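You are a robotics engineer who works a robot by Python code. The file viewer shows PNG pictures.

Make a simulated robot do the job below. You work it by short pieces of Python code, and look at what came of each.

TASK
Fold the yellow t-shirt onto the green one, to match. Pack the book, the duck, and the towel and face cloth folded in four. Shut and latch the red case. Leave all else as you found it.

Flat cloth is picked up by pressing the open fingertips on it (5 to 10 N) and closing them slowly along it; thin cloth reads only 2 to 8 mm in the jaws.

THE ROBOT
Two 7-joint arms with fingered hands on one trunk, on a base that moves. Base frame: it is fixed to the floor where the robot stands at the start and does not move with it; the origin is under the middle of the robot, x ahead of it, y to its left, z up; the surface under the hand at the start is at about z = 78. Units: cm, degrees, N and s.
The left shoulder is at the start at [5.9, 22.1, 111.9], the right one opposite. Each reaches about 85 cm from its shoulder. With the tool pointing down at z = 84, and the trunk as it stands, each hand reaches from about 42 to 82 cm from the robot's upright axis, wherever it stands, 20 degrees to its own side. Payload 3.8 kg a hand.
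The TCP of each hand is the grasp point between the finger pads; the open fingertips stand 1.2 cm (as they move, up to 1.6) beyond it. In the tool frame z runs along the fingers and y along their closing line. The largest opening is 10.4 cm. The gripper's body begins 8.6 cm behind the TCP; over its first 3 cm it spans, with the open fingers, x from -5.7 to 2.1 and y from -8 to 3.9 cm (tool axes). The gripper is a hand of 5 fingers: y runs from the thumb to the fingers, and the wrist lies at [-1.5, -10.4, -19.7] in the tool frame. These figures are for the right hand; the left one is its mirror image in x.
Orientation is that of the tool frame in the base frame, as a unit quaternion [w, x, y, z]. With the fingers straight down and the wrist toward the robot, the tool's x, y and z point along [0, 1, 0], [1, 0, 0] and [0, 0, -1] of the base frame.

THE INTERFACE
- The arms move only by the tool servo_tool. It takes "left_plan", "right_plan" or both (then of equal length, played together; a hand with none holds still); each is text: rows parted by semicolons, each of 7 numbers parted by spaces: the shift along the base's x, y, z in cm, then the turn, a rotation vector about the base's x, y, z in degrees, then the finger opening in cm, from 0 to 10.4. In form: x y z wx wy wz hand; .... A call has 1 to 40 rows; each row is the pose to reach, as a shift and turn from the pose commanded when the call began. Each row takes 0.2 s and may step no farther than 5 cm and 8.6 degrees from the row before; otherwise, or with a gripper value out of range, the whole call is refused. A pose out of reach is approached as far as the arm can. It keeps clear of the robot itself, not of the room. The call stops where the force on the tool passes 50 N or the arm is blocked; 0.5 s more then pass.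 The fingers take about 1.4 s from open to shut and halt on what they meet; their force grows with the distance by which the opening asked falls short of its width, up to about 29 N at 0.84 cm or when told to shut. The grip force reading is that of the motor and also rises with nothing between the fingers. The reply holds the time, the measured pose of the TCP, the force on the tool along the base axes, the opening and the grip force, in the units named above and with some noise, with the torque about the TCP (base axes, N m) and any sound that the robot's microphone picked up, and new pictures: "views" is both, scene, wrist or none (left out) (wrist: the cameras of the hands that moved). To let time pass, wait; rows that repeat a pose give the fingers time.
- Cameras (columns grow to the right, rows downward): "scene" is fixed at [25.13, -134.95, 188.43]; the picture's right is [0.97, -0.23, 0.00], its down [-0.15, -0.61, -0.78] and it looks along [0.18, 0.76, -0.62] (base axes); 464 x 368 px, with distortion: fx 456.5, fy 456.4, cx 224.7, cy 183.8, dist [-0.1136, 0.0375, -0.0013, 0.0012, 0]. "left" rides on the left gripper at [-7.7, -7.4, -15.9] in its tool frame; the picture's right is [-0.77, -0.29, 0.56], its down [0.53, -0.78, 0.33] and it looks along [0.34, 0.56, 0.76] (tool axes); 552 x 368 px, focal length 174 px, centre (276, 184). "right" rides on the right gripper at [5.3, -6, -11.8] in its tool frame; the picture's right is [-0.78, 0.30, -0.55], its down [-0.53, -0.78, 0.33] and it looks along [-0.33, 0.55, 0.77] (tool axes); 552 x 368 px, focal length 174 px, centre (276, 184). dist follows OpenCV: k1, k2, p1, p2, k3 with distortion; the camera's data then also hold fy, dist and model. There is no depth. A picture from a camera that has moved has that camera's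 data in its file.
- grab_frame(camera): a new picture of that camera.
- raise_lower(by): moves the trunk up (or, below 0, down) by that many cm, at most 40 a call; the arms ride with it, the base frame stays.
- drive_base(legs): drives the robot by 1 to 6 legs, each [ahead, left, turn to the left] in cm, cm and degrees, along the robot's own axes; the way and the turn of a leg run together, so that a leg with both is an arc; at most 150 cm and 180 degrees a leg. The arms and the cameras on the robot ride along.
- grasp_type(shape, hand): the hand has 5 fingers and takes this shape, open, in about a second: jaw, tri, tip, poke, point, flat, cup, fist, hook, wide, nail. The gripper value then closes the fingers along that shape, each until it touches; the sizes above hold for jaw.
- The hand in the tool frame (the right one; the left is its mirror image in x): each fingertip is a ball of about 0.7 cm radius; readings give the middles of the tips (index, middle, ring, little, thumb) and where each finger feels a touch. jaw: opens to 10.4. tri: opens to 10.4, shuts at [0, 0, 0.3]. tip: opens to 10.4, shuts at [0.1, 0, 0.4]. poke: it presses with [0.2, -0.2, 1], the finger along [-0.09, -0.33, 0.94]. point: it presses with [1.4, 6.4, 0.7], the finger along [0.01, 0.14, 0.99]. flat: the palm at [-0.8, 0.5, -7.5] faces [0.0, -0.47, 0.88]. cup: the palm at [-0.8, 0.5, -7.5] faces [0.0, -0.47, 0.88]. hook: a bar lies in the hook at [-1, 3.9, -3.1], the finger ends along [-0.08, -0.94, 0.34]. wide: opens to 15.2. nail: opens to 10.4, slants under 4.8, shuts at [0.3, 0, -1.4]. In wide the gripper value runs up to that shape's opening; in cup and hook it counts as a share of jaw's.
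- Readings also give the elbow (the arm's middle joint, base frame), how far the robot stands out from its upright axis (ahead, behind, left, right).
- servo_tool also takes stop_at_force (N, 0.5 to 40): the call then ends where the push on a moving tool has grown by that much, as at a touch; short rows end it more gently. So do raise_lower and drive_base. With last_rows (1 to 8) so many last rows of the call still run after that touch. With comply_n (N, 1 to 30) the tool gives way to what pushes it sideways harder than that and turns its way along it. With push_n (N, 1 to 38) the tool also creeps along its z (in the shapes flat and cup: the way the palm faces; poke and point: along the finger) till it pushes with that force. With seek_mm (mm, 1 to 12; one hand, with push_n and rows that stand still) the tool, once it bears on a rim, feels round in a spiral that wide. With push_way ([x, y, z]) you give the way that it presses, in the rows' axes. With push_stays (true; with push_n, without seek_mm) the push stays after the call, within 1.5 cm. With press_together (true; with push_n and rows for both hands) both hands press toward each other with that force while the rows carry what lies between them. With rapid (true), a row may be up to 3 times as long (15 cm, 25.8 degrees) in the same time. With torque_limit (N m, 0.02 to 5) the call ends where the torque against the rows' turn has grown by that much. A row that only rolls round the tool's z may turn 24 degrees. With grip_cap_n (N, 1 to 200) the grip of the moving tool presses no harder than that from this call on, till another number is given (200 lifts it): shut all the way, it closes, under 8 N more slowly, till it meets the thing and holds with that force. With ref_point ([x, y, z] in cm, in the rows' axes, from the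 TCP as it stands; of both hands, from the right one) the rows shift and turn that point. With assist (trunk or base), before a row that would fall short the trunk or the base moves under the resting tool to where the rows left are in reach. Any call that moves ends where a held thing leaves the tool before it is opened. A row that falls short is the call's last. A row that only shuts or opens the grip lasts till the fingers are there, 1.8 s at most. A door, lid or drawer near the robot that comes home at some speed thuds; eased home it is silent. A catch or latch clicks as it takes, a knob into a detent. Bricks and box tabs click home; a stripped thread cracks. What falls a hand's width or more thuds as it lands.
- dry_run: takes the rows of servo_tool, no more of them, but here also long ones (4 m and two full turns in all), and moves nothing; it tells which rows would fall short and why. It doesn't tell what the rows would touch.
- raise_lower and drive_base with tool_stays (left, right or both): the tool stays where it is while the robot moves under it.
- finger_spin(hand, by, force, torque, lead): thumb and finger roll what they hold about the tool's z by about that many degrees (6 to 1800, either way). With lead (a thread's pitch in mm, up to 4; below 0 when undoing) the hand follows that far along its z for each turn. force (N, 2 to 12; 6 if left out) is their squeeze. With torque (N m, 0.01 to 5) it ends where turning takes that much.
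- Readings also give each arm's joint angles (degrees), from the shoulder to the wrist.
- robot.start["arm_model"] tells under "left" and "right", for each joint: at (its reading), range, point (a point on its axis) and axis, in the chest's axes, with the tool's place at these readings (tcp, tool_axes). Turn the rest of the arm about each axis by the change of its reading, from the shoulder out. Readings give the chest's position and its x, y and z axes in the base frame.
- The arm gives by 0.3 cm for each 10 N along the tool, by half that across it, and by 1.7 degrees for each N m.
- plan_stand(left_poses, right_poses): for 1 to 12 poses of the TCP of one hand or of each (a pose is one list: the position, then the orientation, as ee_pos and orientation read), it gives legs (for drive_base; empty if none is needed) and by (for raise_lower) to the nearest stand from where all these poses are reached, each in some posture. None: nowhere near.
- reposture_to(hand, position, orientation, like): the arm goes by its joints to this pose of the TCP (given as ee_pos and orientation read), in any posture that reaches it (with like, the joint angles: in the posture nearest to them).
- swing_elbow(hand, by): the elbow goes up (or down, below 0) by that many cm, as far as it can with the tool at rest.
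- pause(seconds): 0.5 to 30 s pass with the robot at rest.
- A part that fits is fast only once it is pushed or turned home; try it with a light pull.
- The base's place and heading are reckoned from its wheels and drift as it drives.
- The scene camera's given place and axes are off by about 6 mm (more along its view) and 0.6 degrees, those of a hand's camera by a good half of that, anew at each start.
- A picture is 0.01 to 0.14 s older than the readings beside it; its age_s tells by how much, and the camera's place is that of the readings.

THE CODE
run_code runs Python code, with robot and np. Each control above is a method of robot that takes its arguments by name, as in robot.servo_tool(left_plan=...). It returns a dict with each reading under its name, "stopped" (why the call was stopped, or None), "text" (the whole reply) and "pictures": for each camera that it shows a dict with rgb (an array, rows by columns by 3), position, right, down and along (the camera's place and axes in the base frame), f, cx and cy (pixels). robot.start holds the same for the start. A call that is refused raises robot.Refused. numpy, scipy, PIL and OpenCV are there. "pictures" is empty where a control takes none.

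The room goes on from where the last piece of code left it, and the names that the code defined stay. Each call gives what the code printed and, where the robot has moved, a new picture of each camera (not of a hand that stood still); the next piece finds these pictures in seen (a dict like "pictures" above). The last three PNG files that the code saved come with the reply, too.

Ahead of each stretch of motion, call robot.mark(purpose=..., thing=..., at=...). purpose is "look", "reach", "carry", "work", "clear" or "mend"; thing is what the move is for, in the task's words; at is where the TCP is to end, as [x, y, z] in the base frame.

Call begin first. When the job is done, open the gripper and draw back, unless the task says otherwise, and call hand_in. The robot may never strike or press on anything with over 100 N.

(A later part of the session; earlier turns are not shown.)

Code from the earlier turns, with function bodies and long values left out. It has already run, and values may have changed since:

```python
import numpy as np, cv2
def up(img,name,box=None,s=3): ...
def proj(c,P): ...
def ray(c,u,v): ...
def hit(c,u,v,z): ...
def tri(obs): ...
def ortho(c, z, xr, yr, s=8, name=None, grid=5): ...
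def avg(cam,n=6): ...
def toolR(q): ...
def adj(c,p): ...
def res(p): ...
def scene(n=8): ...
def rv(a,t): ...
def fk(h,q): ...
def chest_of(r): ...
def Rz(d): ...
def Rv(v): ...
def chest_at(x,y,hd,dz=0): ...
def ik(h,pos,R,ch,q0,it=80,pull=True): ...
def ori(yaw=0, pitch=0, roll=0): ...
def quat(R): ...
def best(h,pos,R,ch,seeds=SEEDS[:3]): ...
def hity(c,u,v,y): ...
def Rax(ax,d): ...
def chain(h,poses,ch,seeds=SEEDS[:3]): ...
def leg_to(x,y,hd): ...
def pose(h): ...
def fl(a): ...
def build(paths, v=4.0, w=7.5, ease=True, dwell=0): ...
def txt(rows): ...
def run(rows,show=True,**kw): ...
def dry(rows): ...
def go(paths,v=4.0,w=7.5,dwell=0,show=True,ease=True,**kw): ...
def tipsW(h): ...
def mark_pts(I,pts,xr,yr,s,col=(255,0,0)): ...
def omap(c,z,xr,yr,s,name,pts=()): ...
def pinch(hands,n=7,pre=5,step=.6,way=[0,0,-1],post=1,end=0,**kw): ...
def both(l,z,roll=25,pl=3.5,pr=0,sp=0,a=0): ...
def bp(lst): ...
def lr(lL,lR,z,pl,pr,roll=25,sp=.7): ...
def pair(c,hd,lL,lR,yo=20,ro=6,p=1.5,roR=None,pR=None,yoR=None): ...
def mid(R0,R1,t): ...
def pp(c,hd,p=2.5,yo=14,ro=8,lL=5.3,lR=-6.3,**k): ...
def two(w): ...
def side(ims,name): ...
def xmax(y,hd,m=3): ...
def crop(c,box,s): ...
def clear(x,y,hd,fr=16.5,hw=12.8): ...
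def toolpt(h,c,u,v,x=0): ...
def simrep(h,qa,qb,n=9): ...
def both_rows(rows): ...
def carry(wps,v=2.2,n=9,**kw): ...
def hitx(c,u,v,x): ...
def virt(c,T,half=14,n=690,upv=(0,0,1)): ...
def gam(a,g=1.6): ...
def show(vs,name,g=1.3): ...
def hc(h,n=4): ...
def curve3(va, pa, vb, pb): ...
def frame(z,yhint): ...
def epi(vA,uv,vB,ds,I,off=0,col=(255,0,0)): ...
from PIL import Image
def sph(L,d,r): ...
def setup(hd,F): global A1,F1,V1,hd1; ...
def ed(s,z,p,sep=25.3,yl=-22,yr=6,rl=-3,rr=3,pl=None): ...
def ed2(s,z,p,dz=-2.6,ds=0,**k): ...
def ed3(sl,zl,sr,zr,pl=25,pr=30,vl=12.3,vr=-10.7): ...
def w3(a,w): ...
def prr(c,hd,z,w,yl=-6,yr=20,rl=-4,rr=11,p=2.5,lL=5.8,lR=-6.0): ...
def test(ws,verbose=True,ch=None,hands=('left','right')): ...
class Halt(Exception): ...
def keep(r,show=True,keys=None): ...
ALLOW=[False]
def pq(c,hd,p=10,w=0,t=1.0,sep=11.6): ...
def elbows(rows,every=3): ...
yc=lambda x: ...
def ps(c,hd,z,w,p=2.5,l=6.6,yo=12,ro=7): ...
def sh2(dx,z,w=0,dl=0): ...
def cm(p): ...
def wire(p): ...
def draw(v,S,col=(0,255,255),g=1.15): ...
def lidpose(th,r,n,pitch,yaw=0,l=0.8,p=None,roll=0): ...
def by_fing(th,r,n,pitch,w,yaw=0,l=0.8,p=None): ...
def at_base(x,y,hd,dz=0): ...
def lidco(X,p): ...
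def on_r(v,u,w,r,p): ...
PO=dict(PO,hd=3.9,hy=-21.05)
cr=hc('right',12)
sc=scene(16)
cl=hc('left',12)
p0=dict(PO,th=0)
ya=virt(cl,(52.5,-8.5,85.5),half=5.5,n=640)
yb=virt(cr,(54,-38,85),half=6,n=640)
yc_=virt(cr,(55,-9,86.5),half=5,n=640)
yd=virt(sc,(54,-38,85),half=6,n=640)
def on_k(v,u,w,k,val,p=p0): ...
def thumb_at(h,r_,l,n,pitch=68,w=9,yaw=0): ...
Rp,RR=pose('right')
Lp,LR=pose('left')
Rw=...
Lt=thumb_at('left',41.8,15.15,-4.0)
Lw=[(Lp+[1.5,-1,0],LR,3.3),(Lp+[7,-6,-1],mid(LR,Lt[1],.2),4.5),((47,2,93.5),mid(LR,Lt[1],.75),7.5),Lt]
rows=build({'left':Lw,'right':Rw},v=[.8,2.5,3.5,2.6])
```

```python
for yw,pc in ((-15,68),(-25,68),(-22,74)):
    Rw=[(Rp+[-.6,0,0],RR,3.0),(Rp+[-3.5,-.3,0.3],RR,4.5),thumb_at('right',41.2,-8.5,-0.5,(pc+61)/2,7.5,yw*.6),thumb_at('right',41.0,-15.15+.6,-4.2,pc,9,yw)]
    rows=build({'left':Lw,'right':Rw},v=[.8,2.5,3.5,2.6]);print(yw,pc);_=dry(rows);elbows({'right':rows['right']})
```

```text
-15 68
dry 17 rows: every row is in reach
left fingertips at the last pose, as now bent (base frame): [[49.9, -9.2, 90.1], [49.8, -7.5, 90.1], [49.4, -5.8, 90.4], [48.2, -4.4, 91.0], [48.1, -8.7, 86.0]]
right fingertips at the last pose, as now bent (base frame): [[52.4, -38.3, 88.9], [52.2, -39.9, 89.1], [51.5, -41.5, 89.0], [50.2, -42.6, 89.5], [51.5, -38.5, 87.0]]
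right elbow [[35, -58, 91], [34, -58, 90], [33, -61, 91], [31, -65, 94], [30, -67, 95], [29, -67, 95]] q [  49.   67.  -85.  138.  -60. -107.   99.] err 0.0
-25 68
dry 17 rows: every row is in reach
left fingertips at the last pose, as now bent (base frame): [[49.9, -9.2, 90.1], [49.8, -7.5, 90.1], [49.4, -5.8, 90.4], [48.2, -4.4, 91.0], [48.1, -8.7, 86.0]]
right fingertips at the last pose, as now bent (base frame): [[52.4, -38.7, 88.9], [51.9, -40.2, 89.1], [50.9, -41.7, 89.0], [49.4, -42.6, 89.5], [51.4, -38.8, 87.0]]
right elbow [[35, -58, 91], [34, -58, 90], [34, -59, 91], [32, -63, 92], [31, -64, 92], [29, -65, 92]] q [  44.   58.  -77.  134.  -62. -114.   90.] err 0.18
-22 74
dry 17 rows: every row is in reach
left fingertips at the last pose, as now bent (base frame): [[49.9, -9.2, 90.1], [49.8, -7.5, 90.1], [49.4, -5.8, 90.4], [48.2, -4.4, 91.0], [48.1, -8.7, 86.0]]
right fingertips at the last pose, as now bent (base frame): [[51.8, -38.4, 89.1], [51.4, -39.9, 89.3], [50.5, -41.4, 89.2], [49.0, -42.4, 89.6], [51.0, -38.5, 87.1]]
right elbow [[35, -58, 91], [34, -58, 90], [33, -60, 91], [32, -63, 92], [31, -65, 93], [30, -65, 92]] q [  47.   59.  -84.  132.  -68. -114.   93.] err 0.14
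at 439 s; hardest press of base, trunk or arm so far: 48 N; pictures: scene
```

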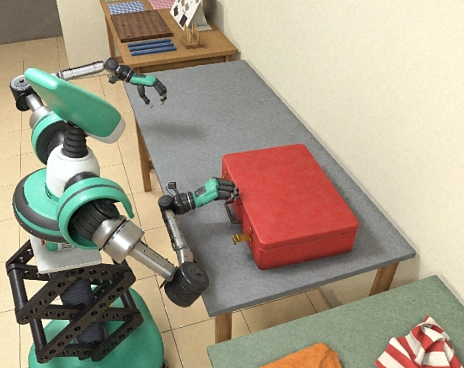

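```python
YR=-13
Rw=[(Rp+[-.6,0,0],RR,3.0),(Rp+[-3.5,-.3,0.3],RR,4.5),thumb_at('right',41.3,-8.5,-0.5,64.5,7.5,YR*.6),thumb_at('right',41.0,-14.7,-4.1,68,9,YR)]
Lt=thumb_at('left',41.2,15.15,-4.1);Lw[-1]=Lt
rows=build({'left':Lw,'right':Rw},v=[.8,2.5,3.2,2.4]);d=dry(rows);assert 'every row' in d['text']
robot.mark(purpose='reach',thing='red case latches',at=fl(Rw[-1][0]))
r=run(rows)
cr=hc('right',8);sc=scene(12);cl=hc('left',8)
Ld,B=cm(p0)
za=virt(cl,Ld(38,15.15,-2),half=7,n=640);zb=virt(cr,Ld(38,-15.15,-2),half=7,n=640);zc=virt(sc,(48,-38,86),half=12,n=640)
def latchwire(l,phi=8):
    f=np.radians(phi);pt=lambda a,b,s:Ld(33.9+a*np.cos(f)+b*np.sin(f),l+s*1.4,-2.15+a*np.sin(f)-b*np.cos(f))
    return [[pt(0,0,s),pt(5.2,0,s),pt(5.2,1.2,s)] for s in(1,-1)]+[[pt(5.2,b,1),pt(5.2,b,-1)] for b in (0,1.2)]+[[Ld(33.35,l+s*1.2,n) for s,n in((1,.7),(1,1.55),(-1,1.55),(-1,.7),(1,.7))]]
side([draw(za,latchwire(15.15)),draw(zb,latchwire(-15.15)),Image.fromarray(zc['rgb'])],'a.png')
for h in('left','right'):print([lidco(t,p0).round(2) for t in tipsW(h)])
```

```text
dry 18 rows: every row is in reach
left fingertips at the last pose, as now bent (base frame): [[50.5, -9.2, 90.0], [50.4, -7.5, 90.0], [49.9, -5.8, 90.3], [48.8, -4.4, 90.9], [48.7, -8.7, 85.9]]
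right fingertips at the last pose, as now bent (base frame): [[52.4, -38.3, 89.0], [52.3, -39.9, 89.2], [51.6, -41.6, 89.1], [50.4, -42.8, 89.6], [51.5, -38.6, 87.1]]
t 444.0 stopped: None base [0.09, -26.12, 17.1] chest [3.47, -25.31, 107.57]
  left [49.26, -8.63, 88.19] F [-0.9, 1.0, -2.1] w 8.81 g 0.1 q [64.4, 45.5, -92.1, 125.4, -58.3, -73.3, 103.0]
  right [51.74, -38.71, 88.14] F [-0.1, 0.0, -0.2] w 8.88 g 0.0 q [48.5, 68.9, -83.9, 139.0, -60.0, -103.7, 101.0]
  > left joints allow a turn about the tool's z of: [130.0, -160.0]
  > right joints allow a turn about the tool's z of: [150.0, -20.0]
  > hardest press of base, trunk or arm so far: 48 N
  > stops so far: 1
  elbows [12.02, 20.01, 92.3] [28.59, -68.2, 96.01]
[array([37.04, 14.5 ,  5.54]), array([37.05, 16.19,  5.53]), array([37.46, 17.93,  5.71]), array([38.93, 19.39,  6.36]), array([41.15, 15.09, -4.08])]
[array([ 36.65, -14.98,   5.56]), array([ 36.91, -16.65,   5.5 ]), array([ 37.67, -18.24,   5.72]), array([ 39.49, -19.37,   6.32]), array([ 40.63, -14.66,  -4.13])]
at 444 s; hardest press of base, trunk or arm so far: 48 N; pictures: scene, right, left, a.png
```

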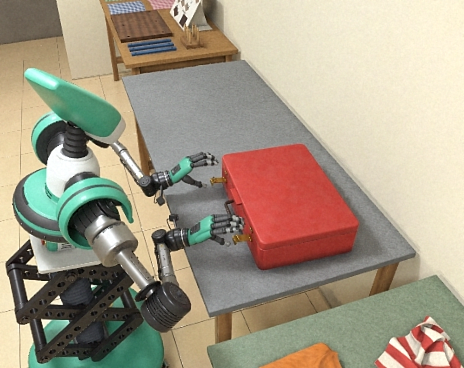

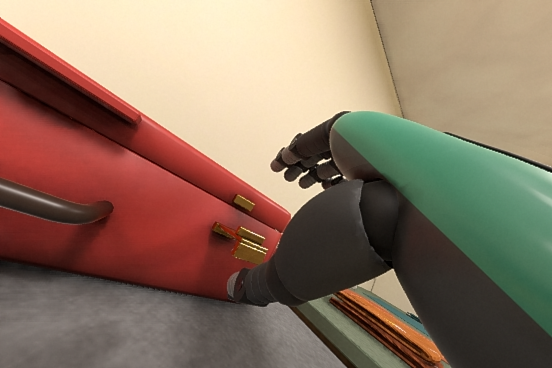

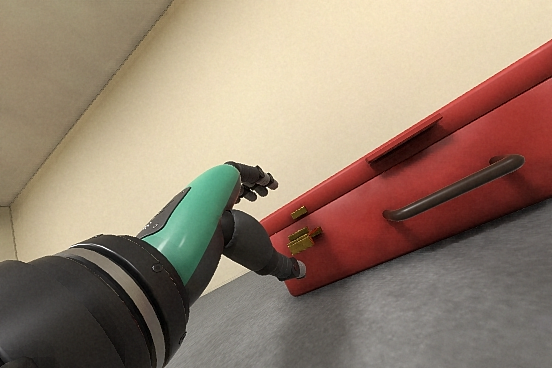

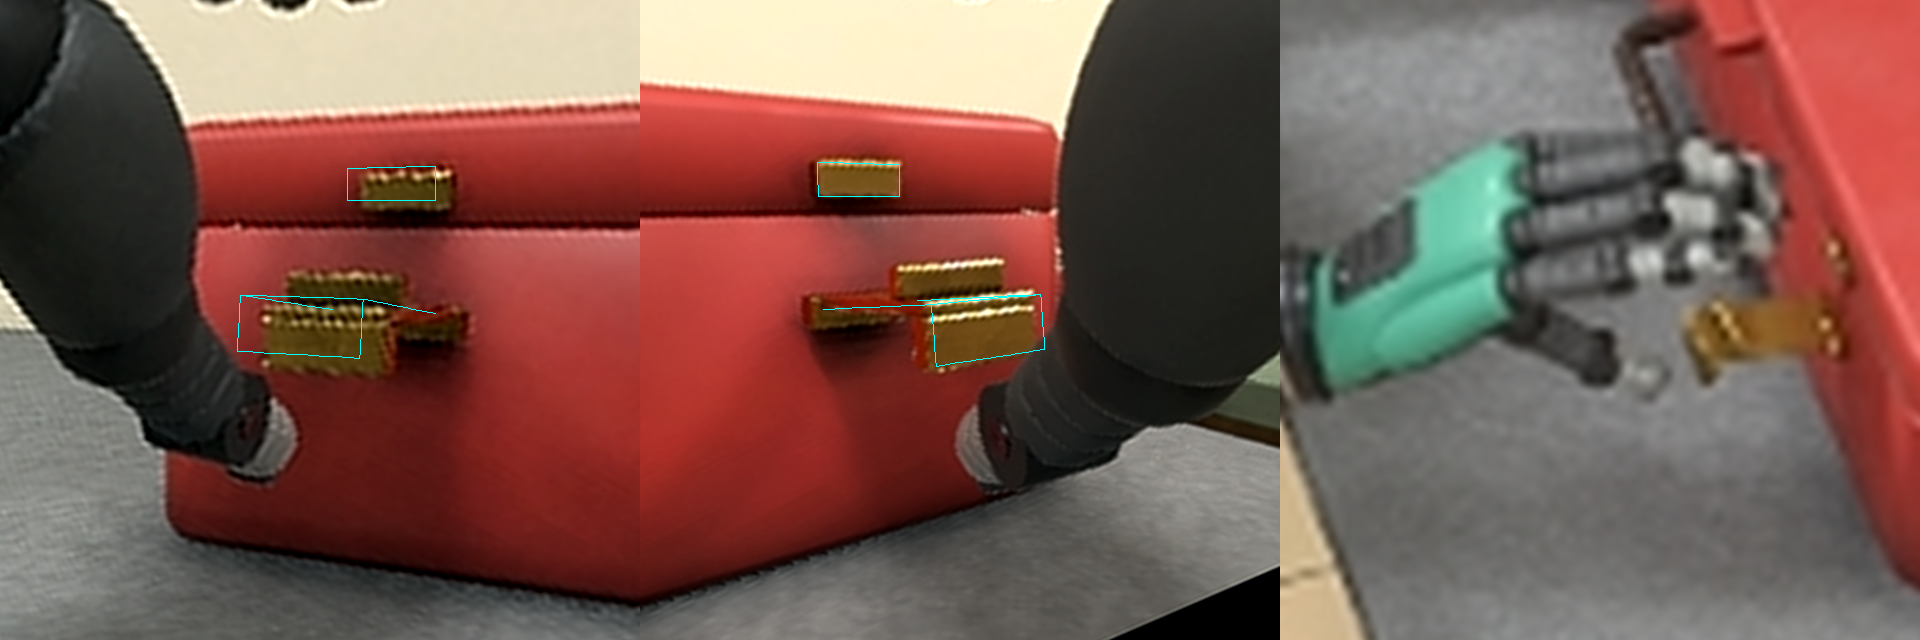

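```python
LAT={'left':(14.65,-0.2),'right':(-14.9,0.0)}
def tpath(h,pts):
    P,R=pose(h);off=tipsW(h)[4]-P;l,dn=LAT[h]
    return [(Ld(r_,l,n+dn)-off,R,9) for r_,n in pts]
pts=[(38.2,-4.0),(37.3,-2.8),(37.1,-1.4),(36.6,0.0),(35.7,1.0)]
rows=build({h:tpath(h,pts) for h in('left','right')},v=.7);d=dry(rows);assert 'every row' in d['text']
robot.mark(purpose='work',thing='red case latches',at=fl(tpath('right',[(34.8,1.2)])[0][0]))
ALLOW[0]=True
r=run(rows,stop_at_force=9)
ALLOW[0]=False
cr=hc('right',8);sc=scene(12);cl=hc('left',8)
def lv(phi):
    za=virt(cl,Ld(35,14.65,0),half=5,n=640);zb=virt(cr,Ld(35,-15.1,0),half=5,n=640);zc=virt(sc,(54,-38,87),half=8,n=640)
    side([Image.fromarray(gam(za['rgb'],1.25)),Image.fromarray(gam(zb['rgb'],1.25)),Image.fromarray(zc['rgb'])],'a.png')
lv(73)
for h in('left','right'):print(lidco(tipsW(h)[4],p0).round(2))
```

```text
dry 14 rows: every row is in reach
left fingertips at the last pose, as now bent (base frame): [[57.1, -9.1, 97.7], [57.0, -7.4, 97.7], [56.5, -5.8, 97.9], [54.9, -4.4, 98.5], [53.0, -8.8, 88.0]]
right fingertips at the last pose, as now bent (base frame): [[59.1, -38.4, 98.0], [58.8, -40.1, 98.0], [58.2, -41.7, 98.1], [56.4, -43.0, 98.7], [54.9, -38.3, 88.3]]
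t 448.1 stopped: None base [0.09, -26.12, 17.1] chest [3.48, -25.32, 107.52]
  left [54.78, -8.66, 93.08] F [0.2, 0.1, 0.0] w 9.11 g 0.0 q [70.7, 41.4, -85.7, 121.0, -47.3, -68.0, 98.8]
  right [56.67, -38.65, 93.29] F [-0.2, -0.2, -0.2] w 9.02 g 0.1 q [57.1, 71.6, -77.5, 139.3, -47.3, -96.9, 98.4]
  > left joints allow a turn about the tool's z of: [120.0, -150.0]
  > right joints allow a turn about the tool's z of: [150.0, -30.0]
  > heard: click
  > hardest press of base, trunk or arm so far: 48 N
  > stops so far: 1
  elbows [15.2, 19.2, 93.79] [29.68, -68.5, 98.29]
[35.64 14.67  0.81]
[ 35.71 -14.99   1.05]
at 448 s; hardest press of base, trunk or arm so far: 48 N; pictures: scene, right, left, a.png
```

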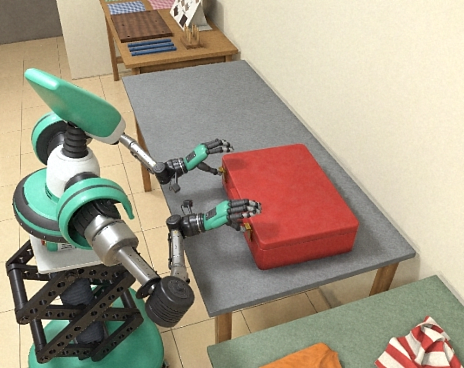

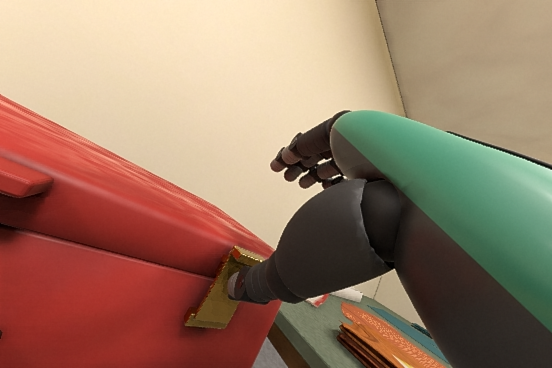

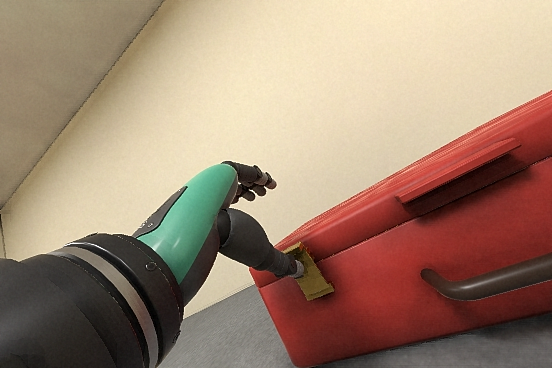

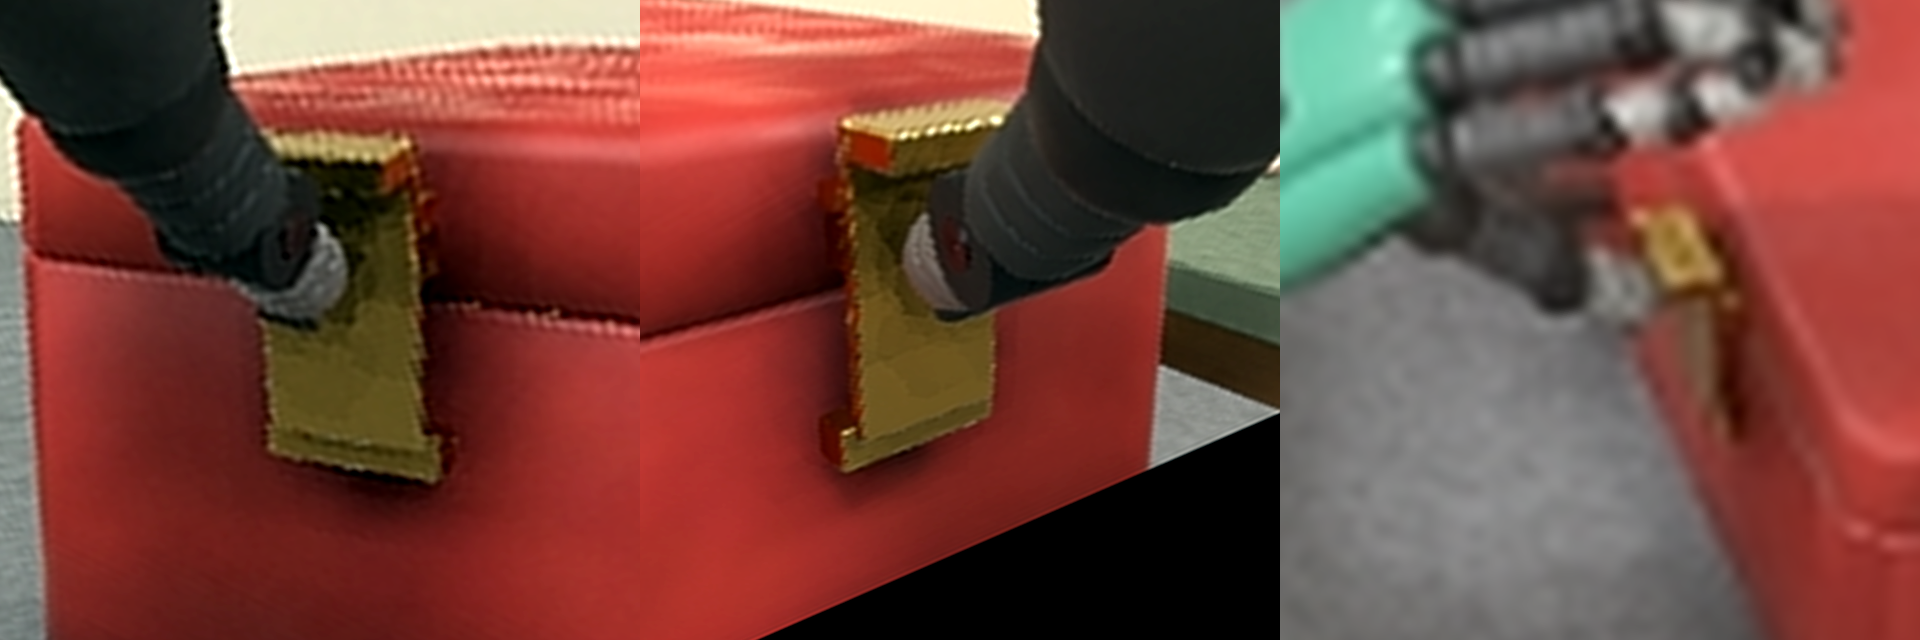

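```python
a=Rz(p0['hd'])@np.array([1.,0,0])
rows={h:np.array([list(a*.25*k)+[0,0,0,9] for k in range(1,7)]) for h in('left','right')}
ALLOW[0]=True
r=run(rows,stop_at_force=3)
ALLOW[0]=False
cr=hc('right',8);sc=scene(12);cl=hc('left',8);lv(90)
for h in('left','right'):print(lidco(tipsW(h)[4],p0).round(2))
```

```text
t 449.8 stopped: stopped in row 5 (left hand): the force on the tool changed by as much as was asked; the commanded pose now lies on the row's line, as far along as the tool got base [0.09, -26.12, 17.1] chest [3.47, -25.3, 107.52]
  left [55.47, -8.64, 93.1] F [-1.5, 0.0, -0.3] w 8.81 g 0.0 q [70.9, 40.6, -85.1, 119.6, -46.8, -67.2, 98.8]
  right [57.37, -38.56, 93.33] F [-1.6, -0.5, -0.2] w 9.06 g 0.0 q [57.4, 71.1, -76.7, 138.1, -46.3, -95.9, 98.4]
  > left_touch: [-, -, -, -, [0.04, -5.17, 0.84]]
  > right_touch: [-, -, -, -, [0.05, -5.16, 0.84]]
  > left joints allow a turn about the tool's z of: [120.0, -150.0]
  > right joints allow a turn about the tool's z of: [150.0, -40.0]
  > hardest press of base, trunk or arm so far: 48 N
  > stops so far: 1
  > stopped in row 5 (left hand): the force on the tool changed by as much as was asked; the commanded pose now lies on the row's line, as far along as the tool got
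  elbows [15.51, 18.91, 93.69] [29.78, -68.3, 98.3]
[34.98 14.74  0.71]
[ 35.06 -14.88   0.89]
at 450 s; hardest press of base, trunk or arm so far: 48 N; pictures: scene, right, left, a.png
```

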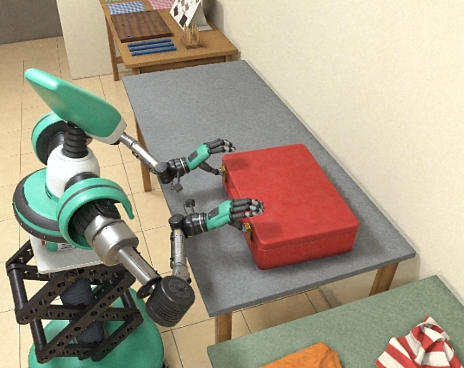

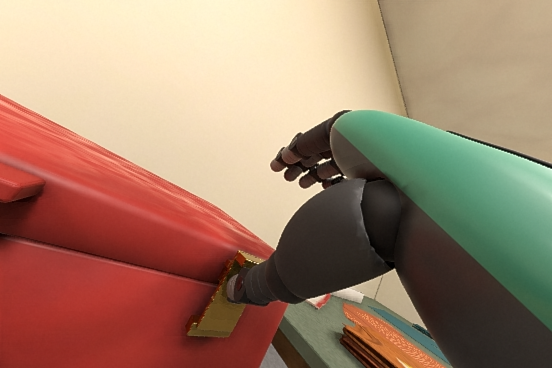

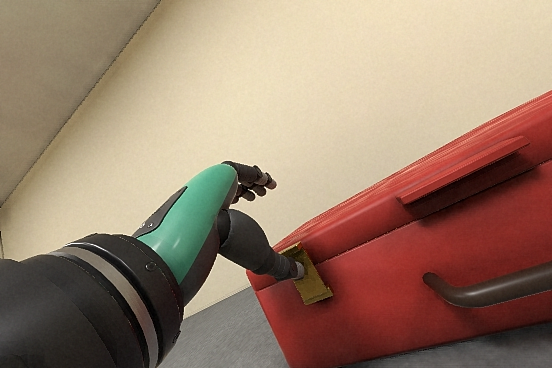

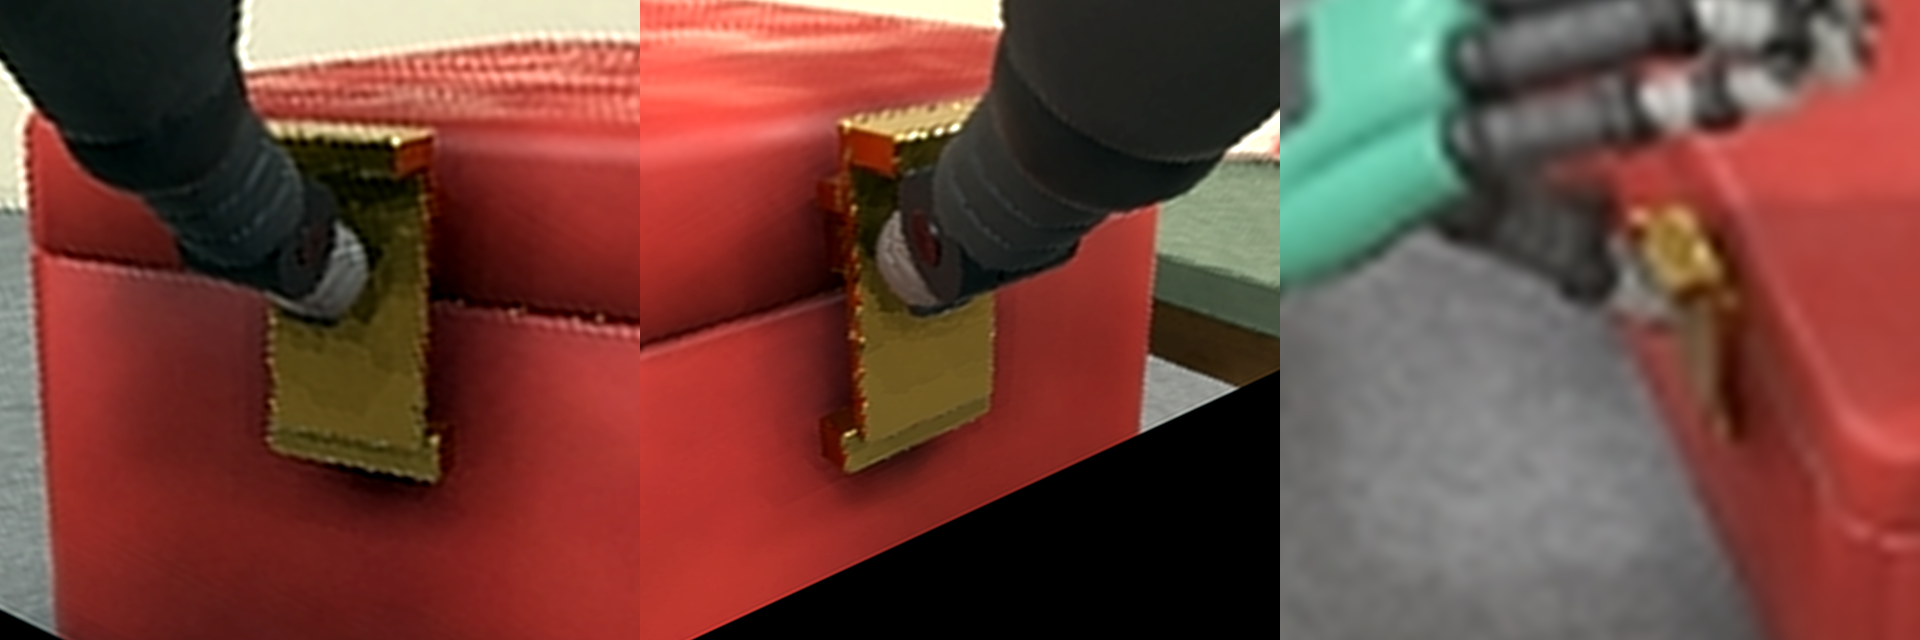

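```python
cr=hc('right',14);cl=hc('left',14)
za=virt(cl,Ld(34,13.4,0.3),half=3.6,n=800);zb=virt(cr,Ld(34,-13.7,0.3),half=3.6,n=800)
def vl_(l,r_): return [[Ld(r_,l,-2.3),Ld(r_,l,3)]]
pa=on_k(virt(cl,Ld(35,14.65,0),half=5,n=640),427,437,0,34.05);pb=on_k(virt(cr,Ld(35,-15.1,0),half=5,n=640),222,437,0,34.05);print(pa,pb)
print('top L',on_k(virt(cl,Ld(35,14.65,0),half=5,n=640),430,137,1,pa[1]),'top R',on_k(virt(cr,Ld(35,-15.1,0),half=5,n=640),207,127,1,pb[1]))
side([draw(za,vl_(pa[1],34.05),g=1.4),draw(zb,vl_(pb[1],34.05),g=1.4)],'a.png')
```

```text
[34.05 13.19 -2.  ] [ 34.05 -13.8   -2.05]
top L [34.22 13.19  2.84] top R [ 34.06 -13.8    3.04]
at 450 s; hardest press of base, trunk or arm so far: 48 N; pictures: a.png
```

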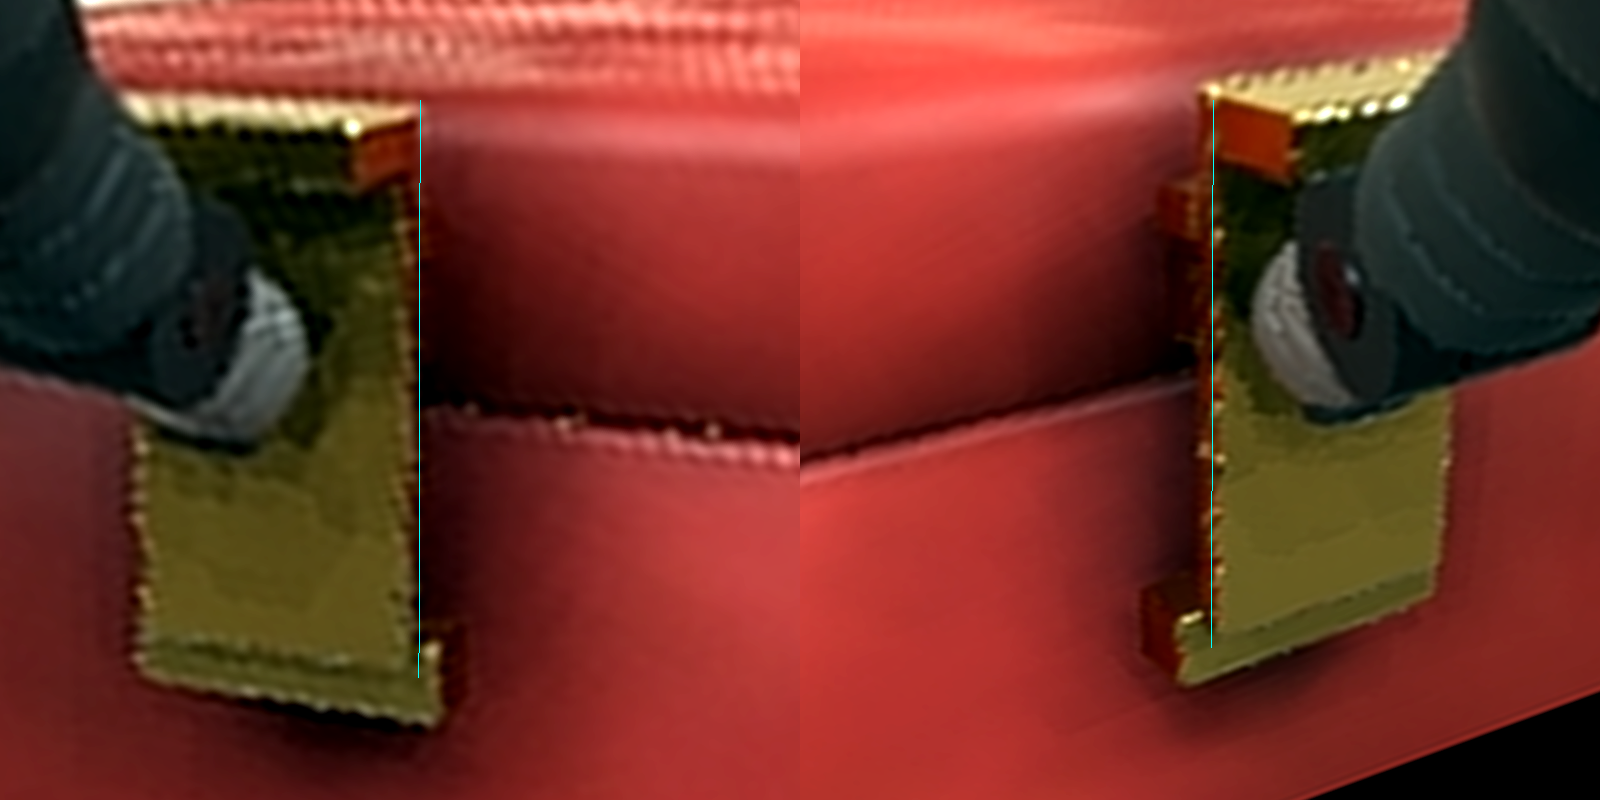

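```python
robot.mark(purpose='clear',thing='red case latches',at=fl(pose('right')[0]-14*a))
r=go({h:[(pose(h)[0]-2.4*a+[0,0,-.2],pose(h)[1],10.3)] for h in('left','right')},v=1.2)
cr=hc('right',14);cl=hc('left',14)
za=virt(cl,Ld(34,13.4,0.3),half=3.6,n=800);zb=virt(cr,Ld(34,-13.7,0.3),half=3.6,n=800)
side([draw(za,vl_(pa[1],34.05),g=1.4),draw(zb,vl_(pb[1],34.05),g=1.4)],'a.png')
```

```text
t 451.0 stopped: None base [0.09, -26.12, 17.1] chest [3.51, -25.3, 107.52]
  left [53.18, -8.79, 92.83] F [0.2, 0.0, 0.2] w 10.3 g 0.1 q [68.8, 42.7, -85.6, 123.9, -48.7, -69.2, 97.9]
  right [55.13, -38.79, 93.07] F [0.3, 0.0, 0.2] w 10.35 g 0.0 q [55.2, 72.2, -77.8, 141.5, -49.3, -98.7, 98.0]
  > left joints allow a turn about the tool's z of: [120.0, -150.0]
  > right joints allow a turn about the tool's z of: [140.0, -10.0]
  > hardest press of base, trunk or arm so far: 48 N
  > stops so far: 1
  elbows [14.31, 19.5, 93.41] [29.2, -68.8, 98.28]
at 451 s; hardest press of base, trunk or arm so far: 48 N; pictures: scene, right, left, a.png
```

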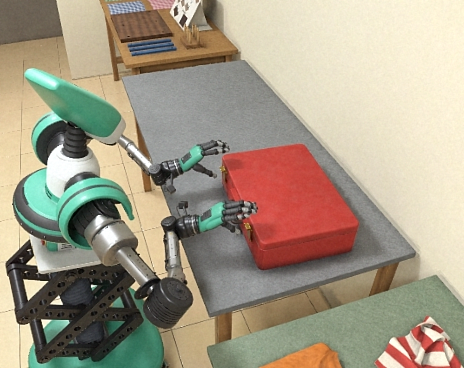

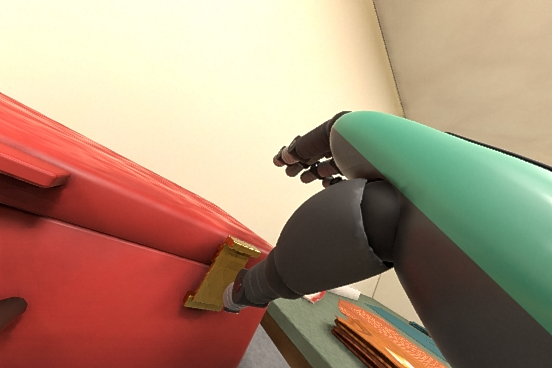

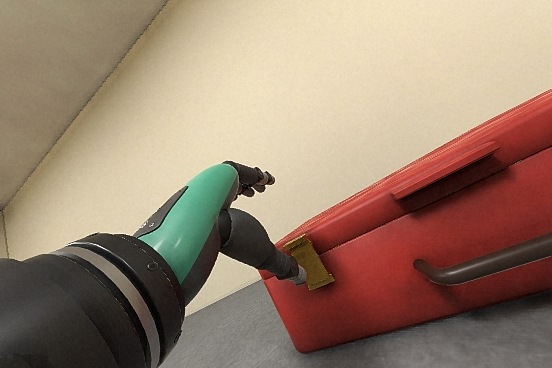

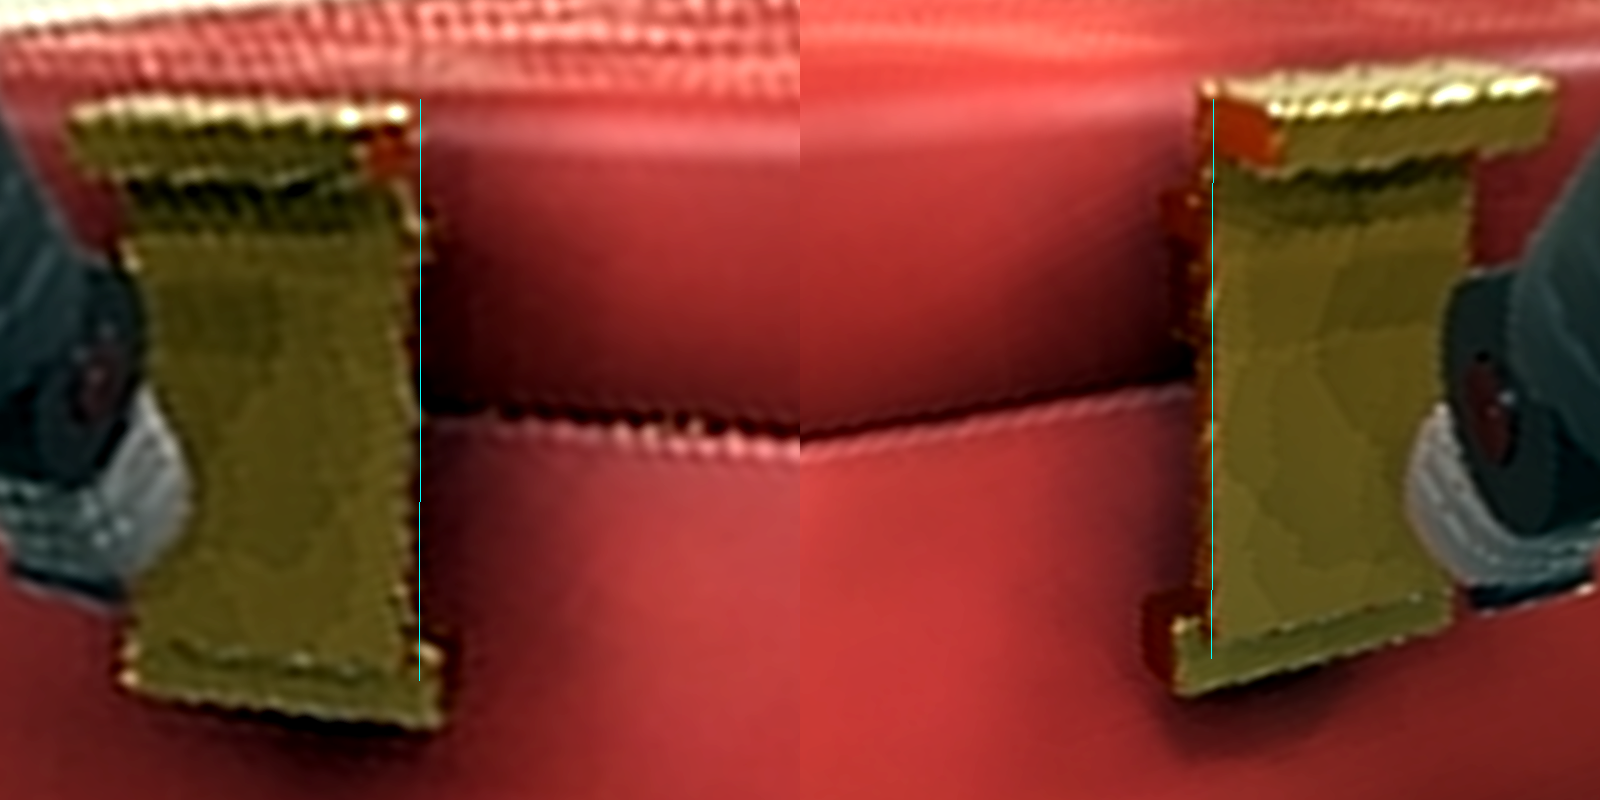

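```python
P,R=pose('left');off=tipsW('left')[4]-P;print(lidco(tipsW('left')[4],p0).round(2))
robot.mark(purpose='work',thing='red case latches',at=fl(Ld(34.9,14.6,0.9)-off))
tg=[Ld(r_,14.6,n)-off-P for r_,n in ((36.9,0.6),(36.1,0.95),(35.6,1.0),(35.3,1.0),(35.05,1.0),(34.85,1.0),(34.65,1.0),(34.45,1.0),(34.25,1.0))]
ALLOW[0]=True
r=run({'left':np.array([list(t)+[0,0,0,10.3] for t in tg])},stop_at_force=7)
ALLOW[0]=False
cl=hc('left',14);print(lidco(tipsW('left')[4],p0).round(2))
za=virt(cl,Ld(34,13.4,0.3),half=3.6,n=800)
side([draw(za,vl_(pa[1],34.05),g=1.4)],'a.png')
```

```text
[37.56 14.75 -0.09]
t 453.9 stopped: stopped in row 9 (left hand): the force on the tool changed by as much as was asked; the commanded pose now lies on the row's line, as far along as the tool got base [0.1, -26.12, 17.1] chest [3.46, -25.3, 107.56]
  left [55.99, -8.8, 93.87] F [-3.8, 0.0, -1.4] w 9.82 g 0.2 q [71.5, 40.0, -84.1, 119.3, -44.9, -66.6, 97.6]
  right [55.12, -38.78, 93.09] F [-0.1, 0.1, 0.2] w 10.35 g 0.1 q [55.1, 72.1, -77.9, 141.4, -49.4, -98.7, 98.0]
  > left_touch: [-, -, -, -, [0.0, -5.72, 0.62]]
  > left joints allow a turn about the tool's z of: [120.0, -150.0]
  > hardest press of base, trunk or arm so far: 48 N
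  > stops so far: 1
  > stopped in row 9 (left hand): the force on the tool changed by as much as was asked; the commanded pose now lies on the row's line, as far along as the tool got
  elbows [15.91, 18.81, 93.99] [29.2, -68.7, 98.3]
[34.97 14.5   0.89]
at 454 s; hardest press of base, trunk or arm so far: 48 N; pictures: scene, left, a.png
```

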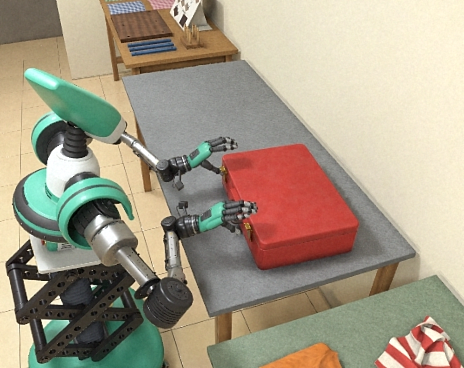

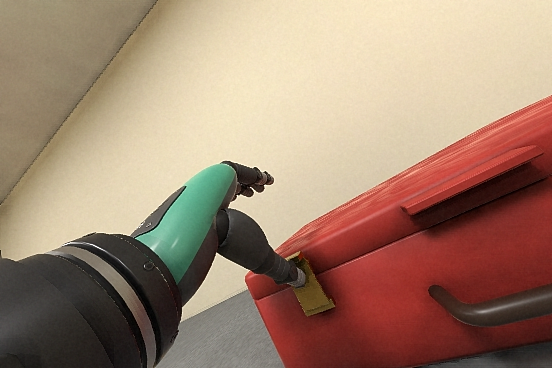

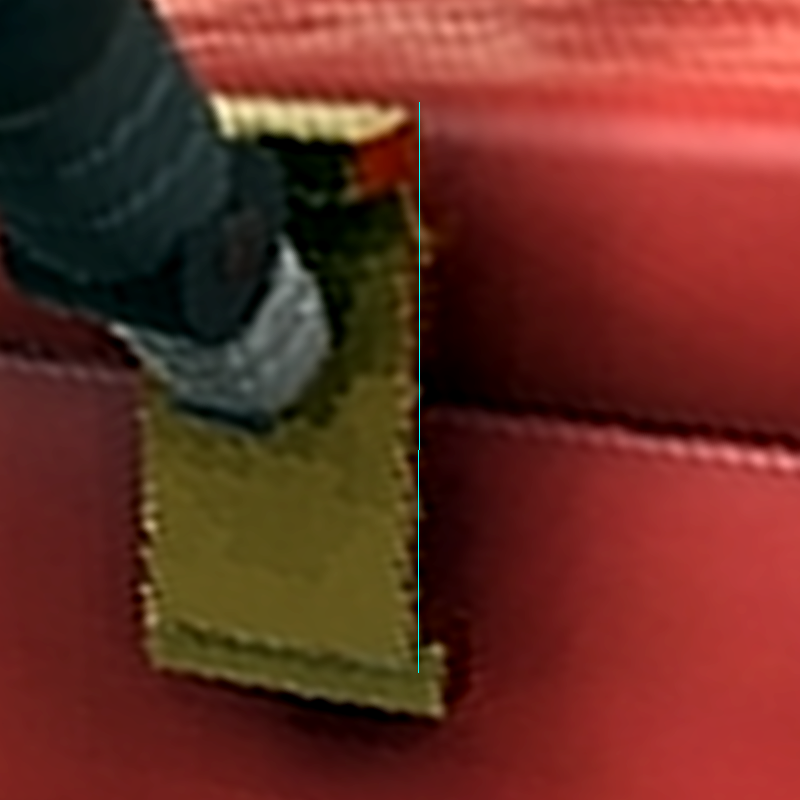

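```python
robot.mark(purpose='clear',thing='red case',at=fl(pose('right')[0]+Rz(17.1)@np.array([-18.,0,0])))
r=keep(robot.drive_base(legs=[[-18,0,0]]))
sc=scene(16);cl=hc('left',10);cr=hc('right',10)
s0=robot.start['pictures']['scene']['rgb']
side([Image.fromarray(cv2.resize(x,None,fx=2,fy=2,interpolation=cv2.INTER_CUBIC)) for x in (s0,sc['rgb'])],'a.png')
show([virt(sc,(57,-24,86),half=20,n=640),virt(cl,Ld(34,8,0),half=13,n=640),virt(cr,Ld(34,-8,0),half=13,n=640)],'b.png',g=1.15)
```

```text
t 456.1 stopped: None base [-17.74, -31.77, 17.1] chest [-13.9, -30.65, 107.56]
  left [38.69, -13.87, 93.9] F [-0.4, -0.2, -0.1] w 9.82 g 0.1 q [71.4, 39.9, -84.0, 119.0, -45.5, -66.5, 98.0]
  right [37.79, -43.95, 93.04] F [0.4, 0.1, 0.2] w 10.35 g 0.0 q [55.1, 72.1, -77.9, 141.4, -49.4, -98.7, 98.0]
  > hardest press of base, trunk or arm so far: 48 N
  > stops so far: 1
  elbows [-1.7, 13.42, 93.91] [11.89, -74.0, 98.29]
at 456 s; hardest press of base, trunk or arm so far: 48 N; pictures: scene, right, left, a.png, b.png
```

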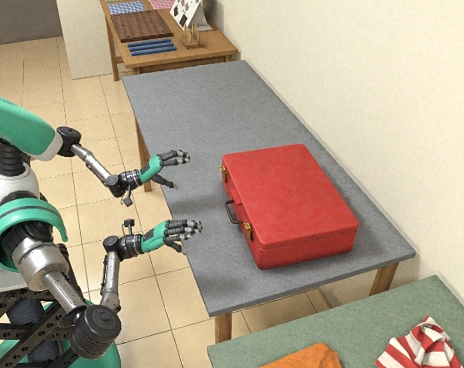

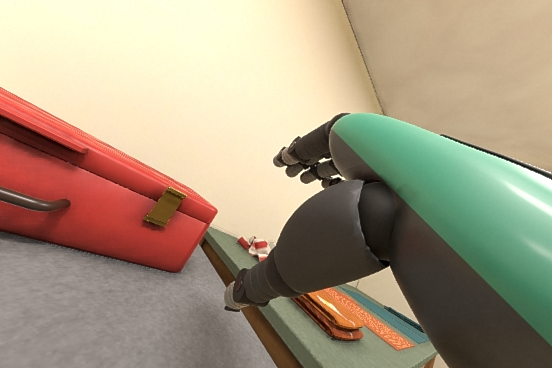

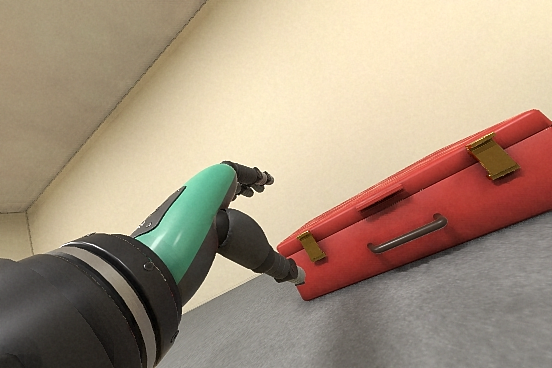

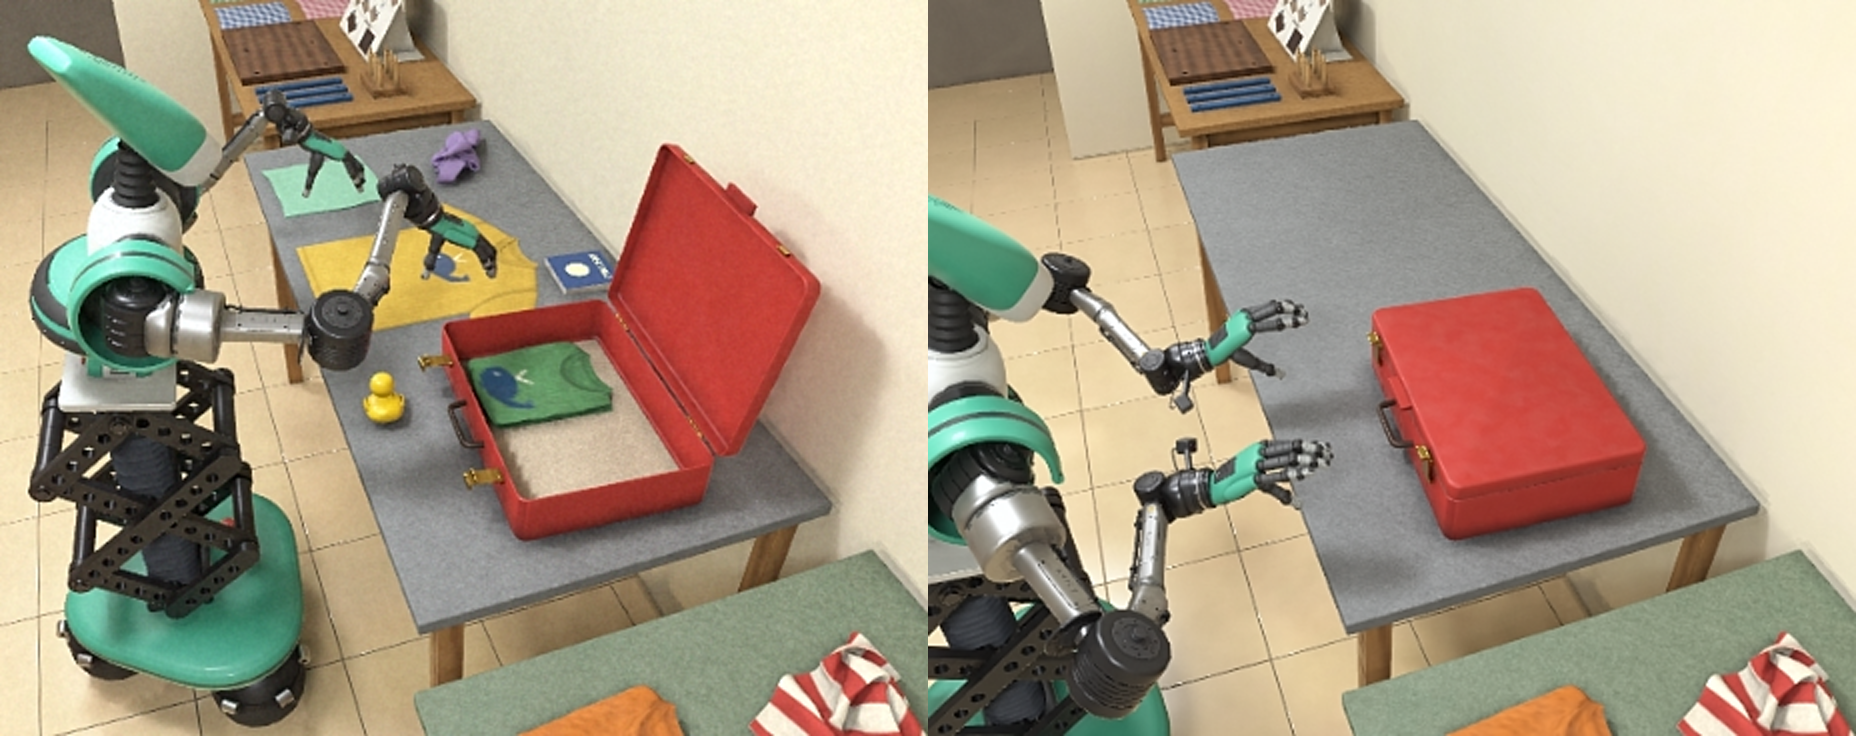

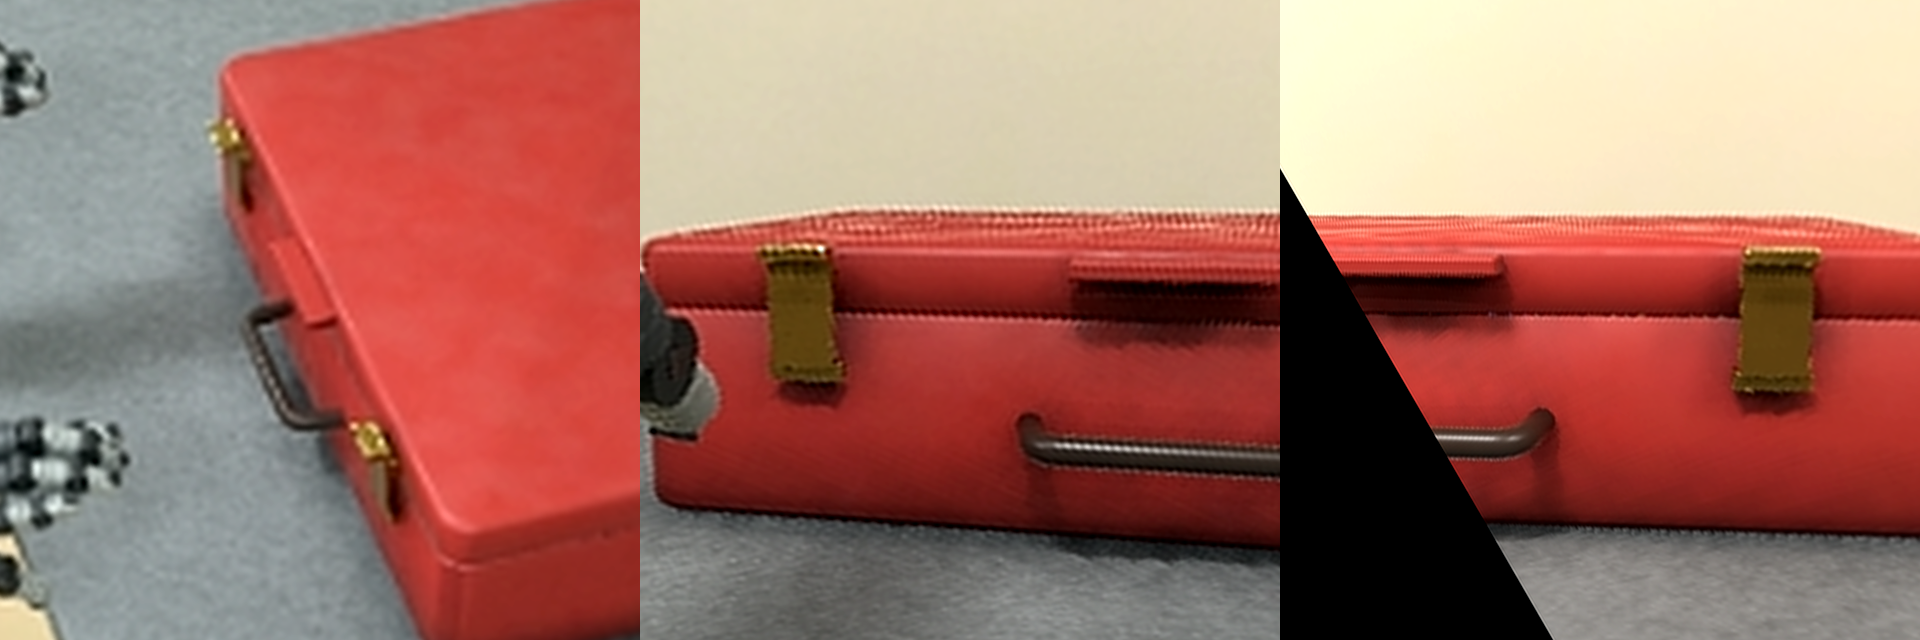

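Request:
hand_in()

```text
Handed in.
```

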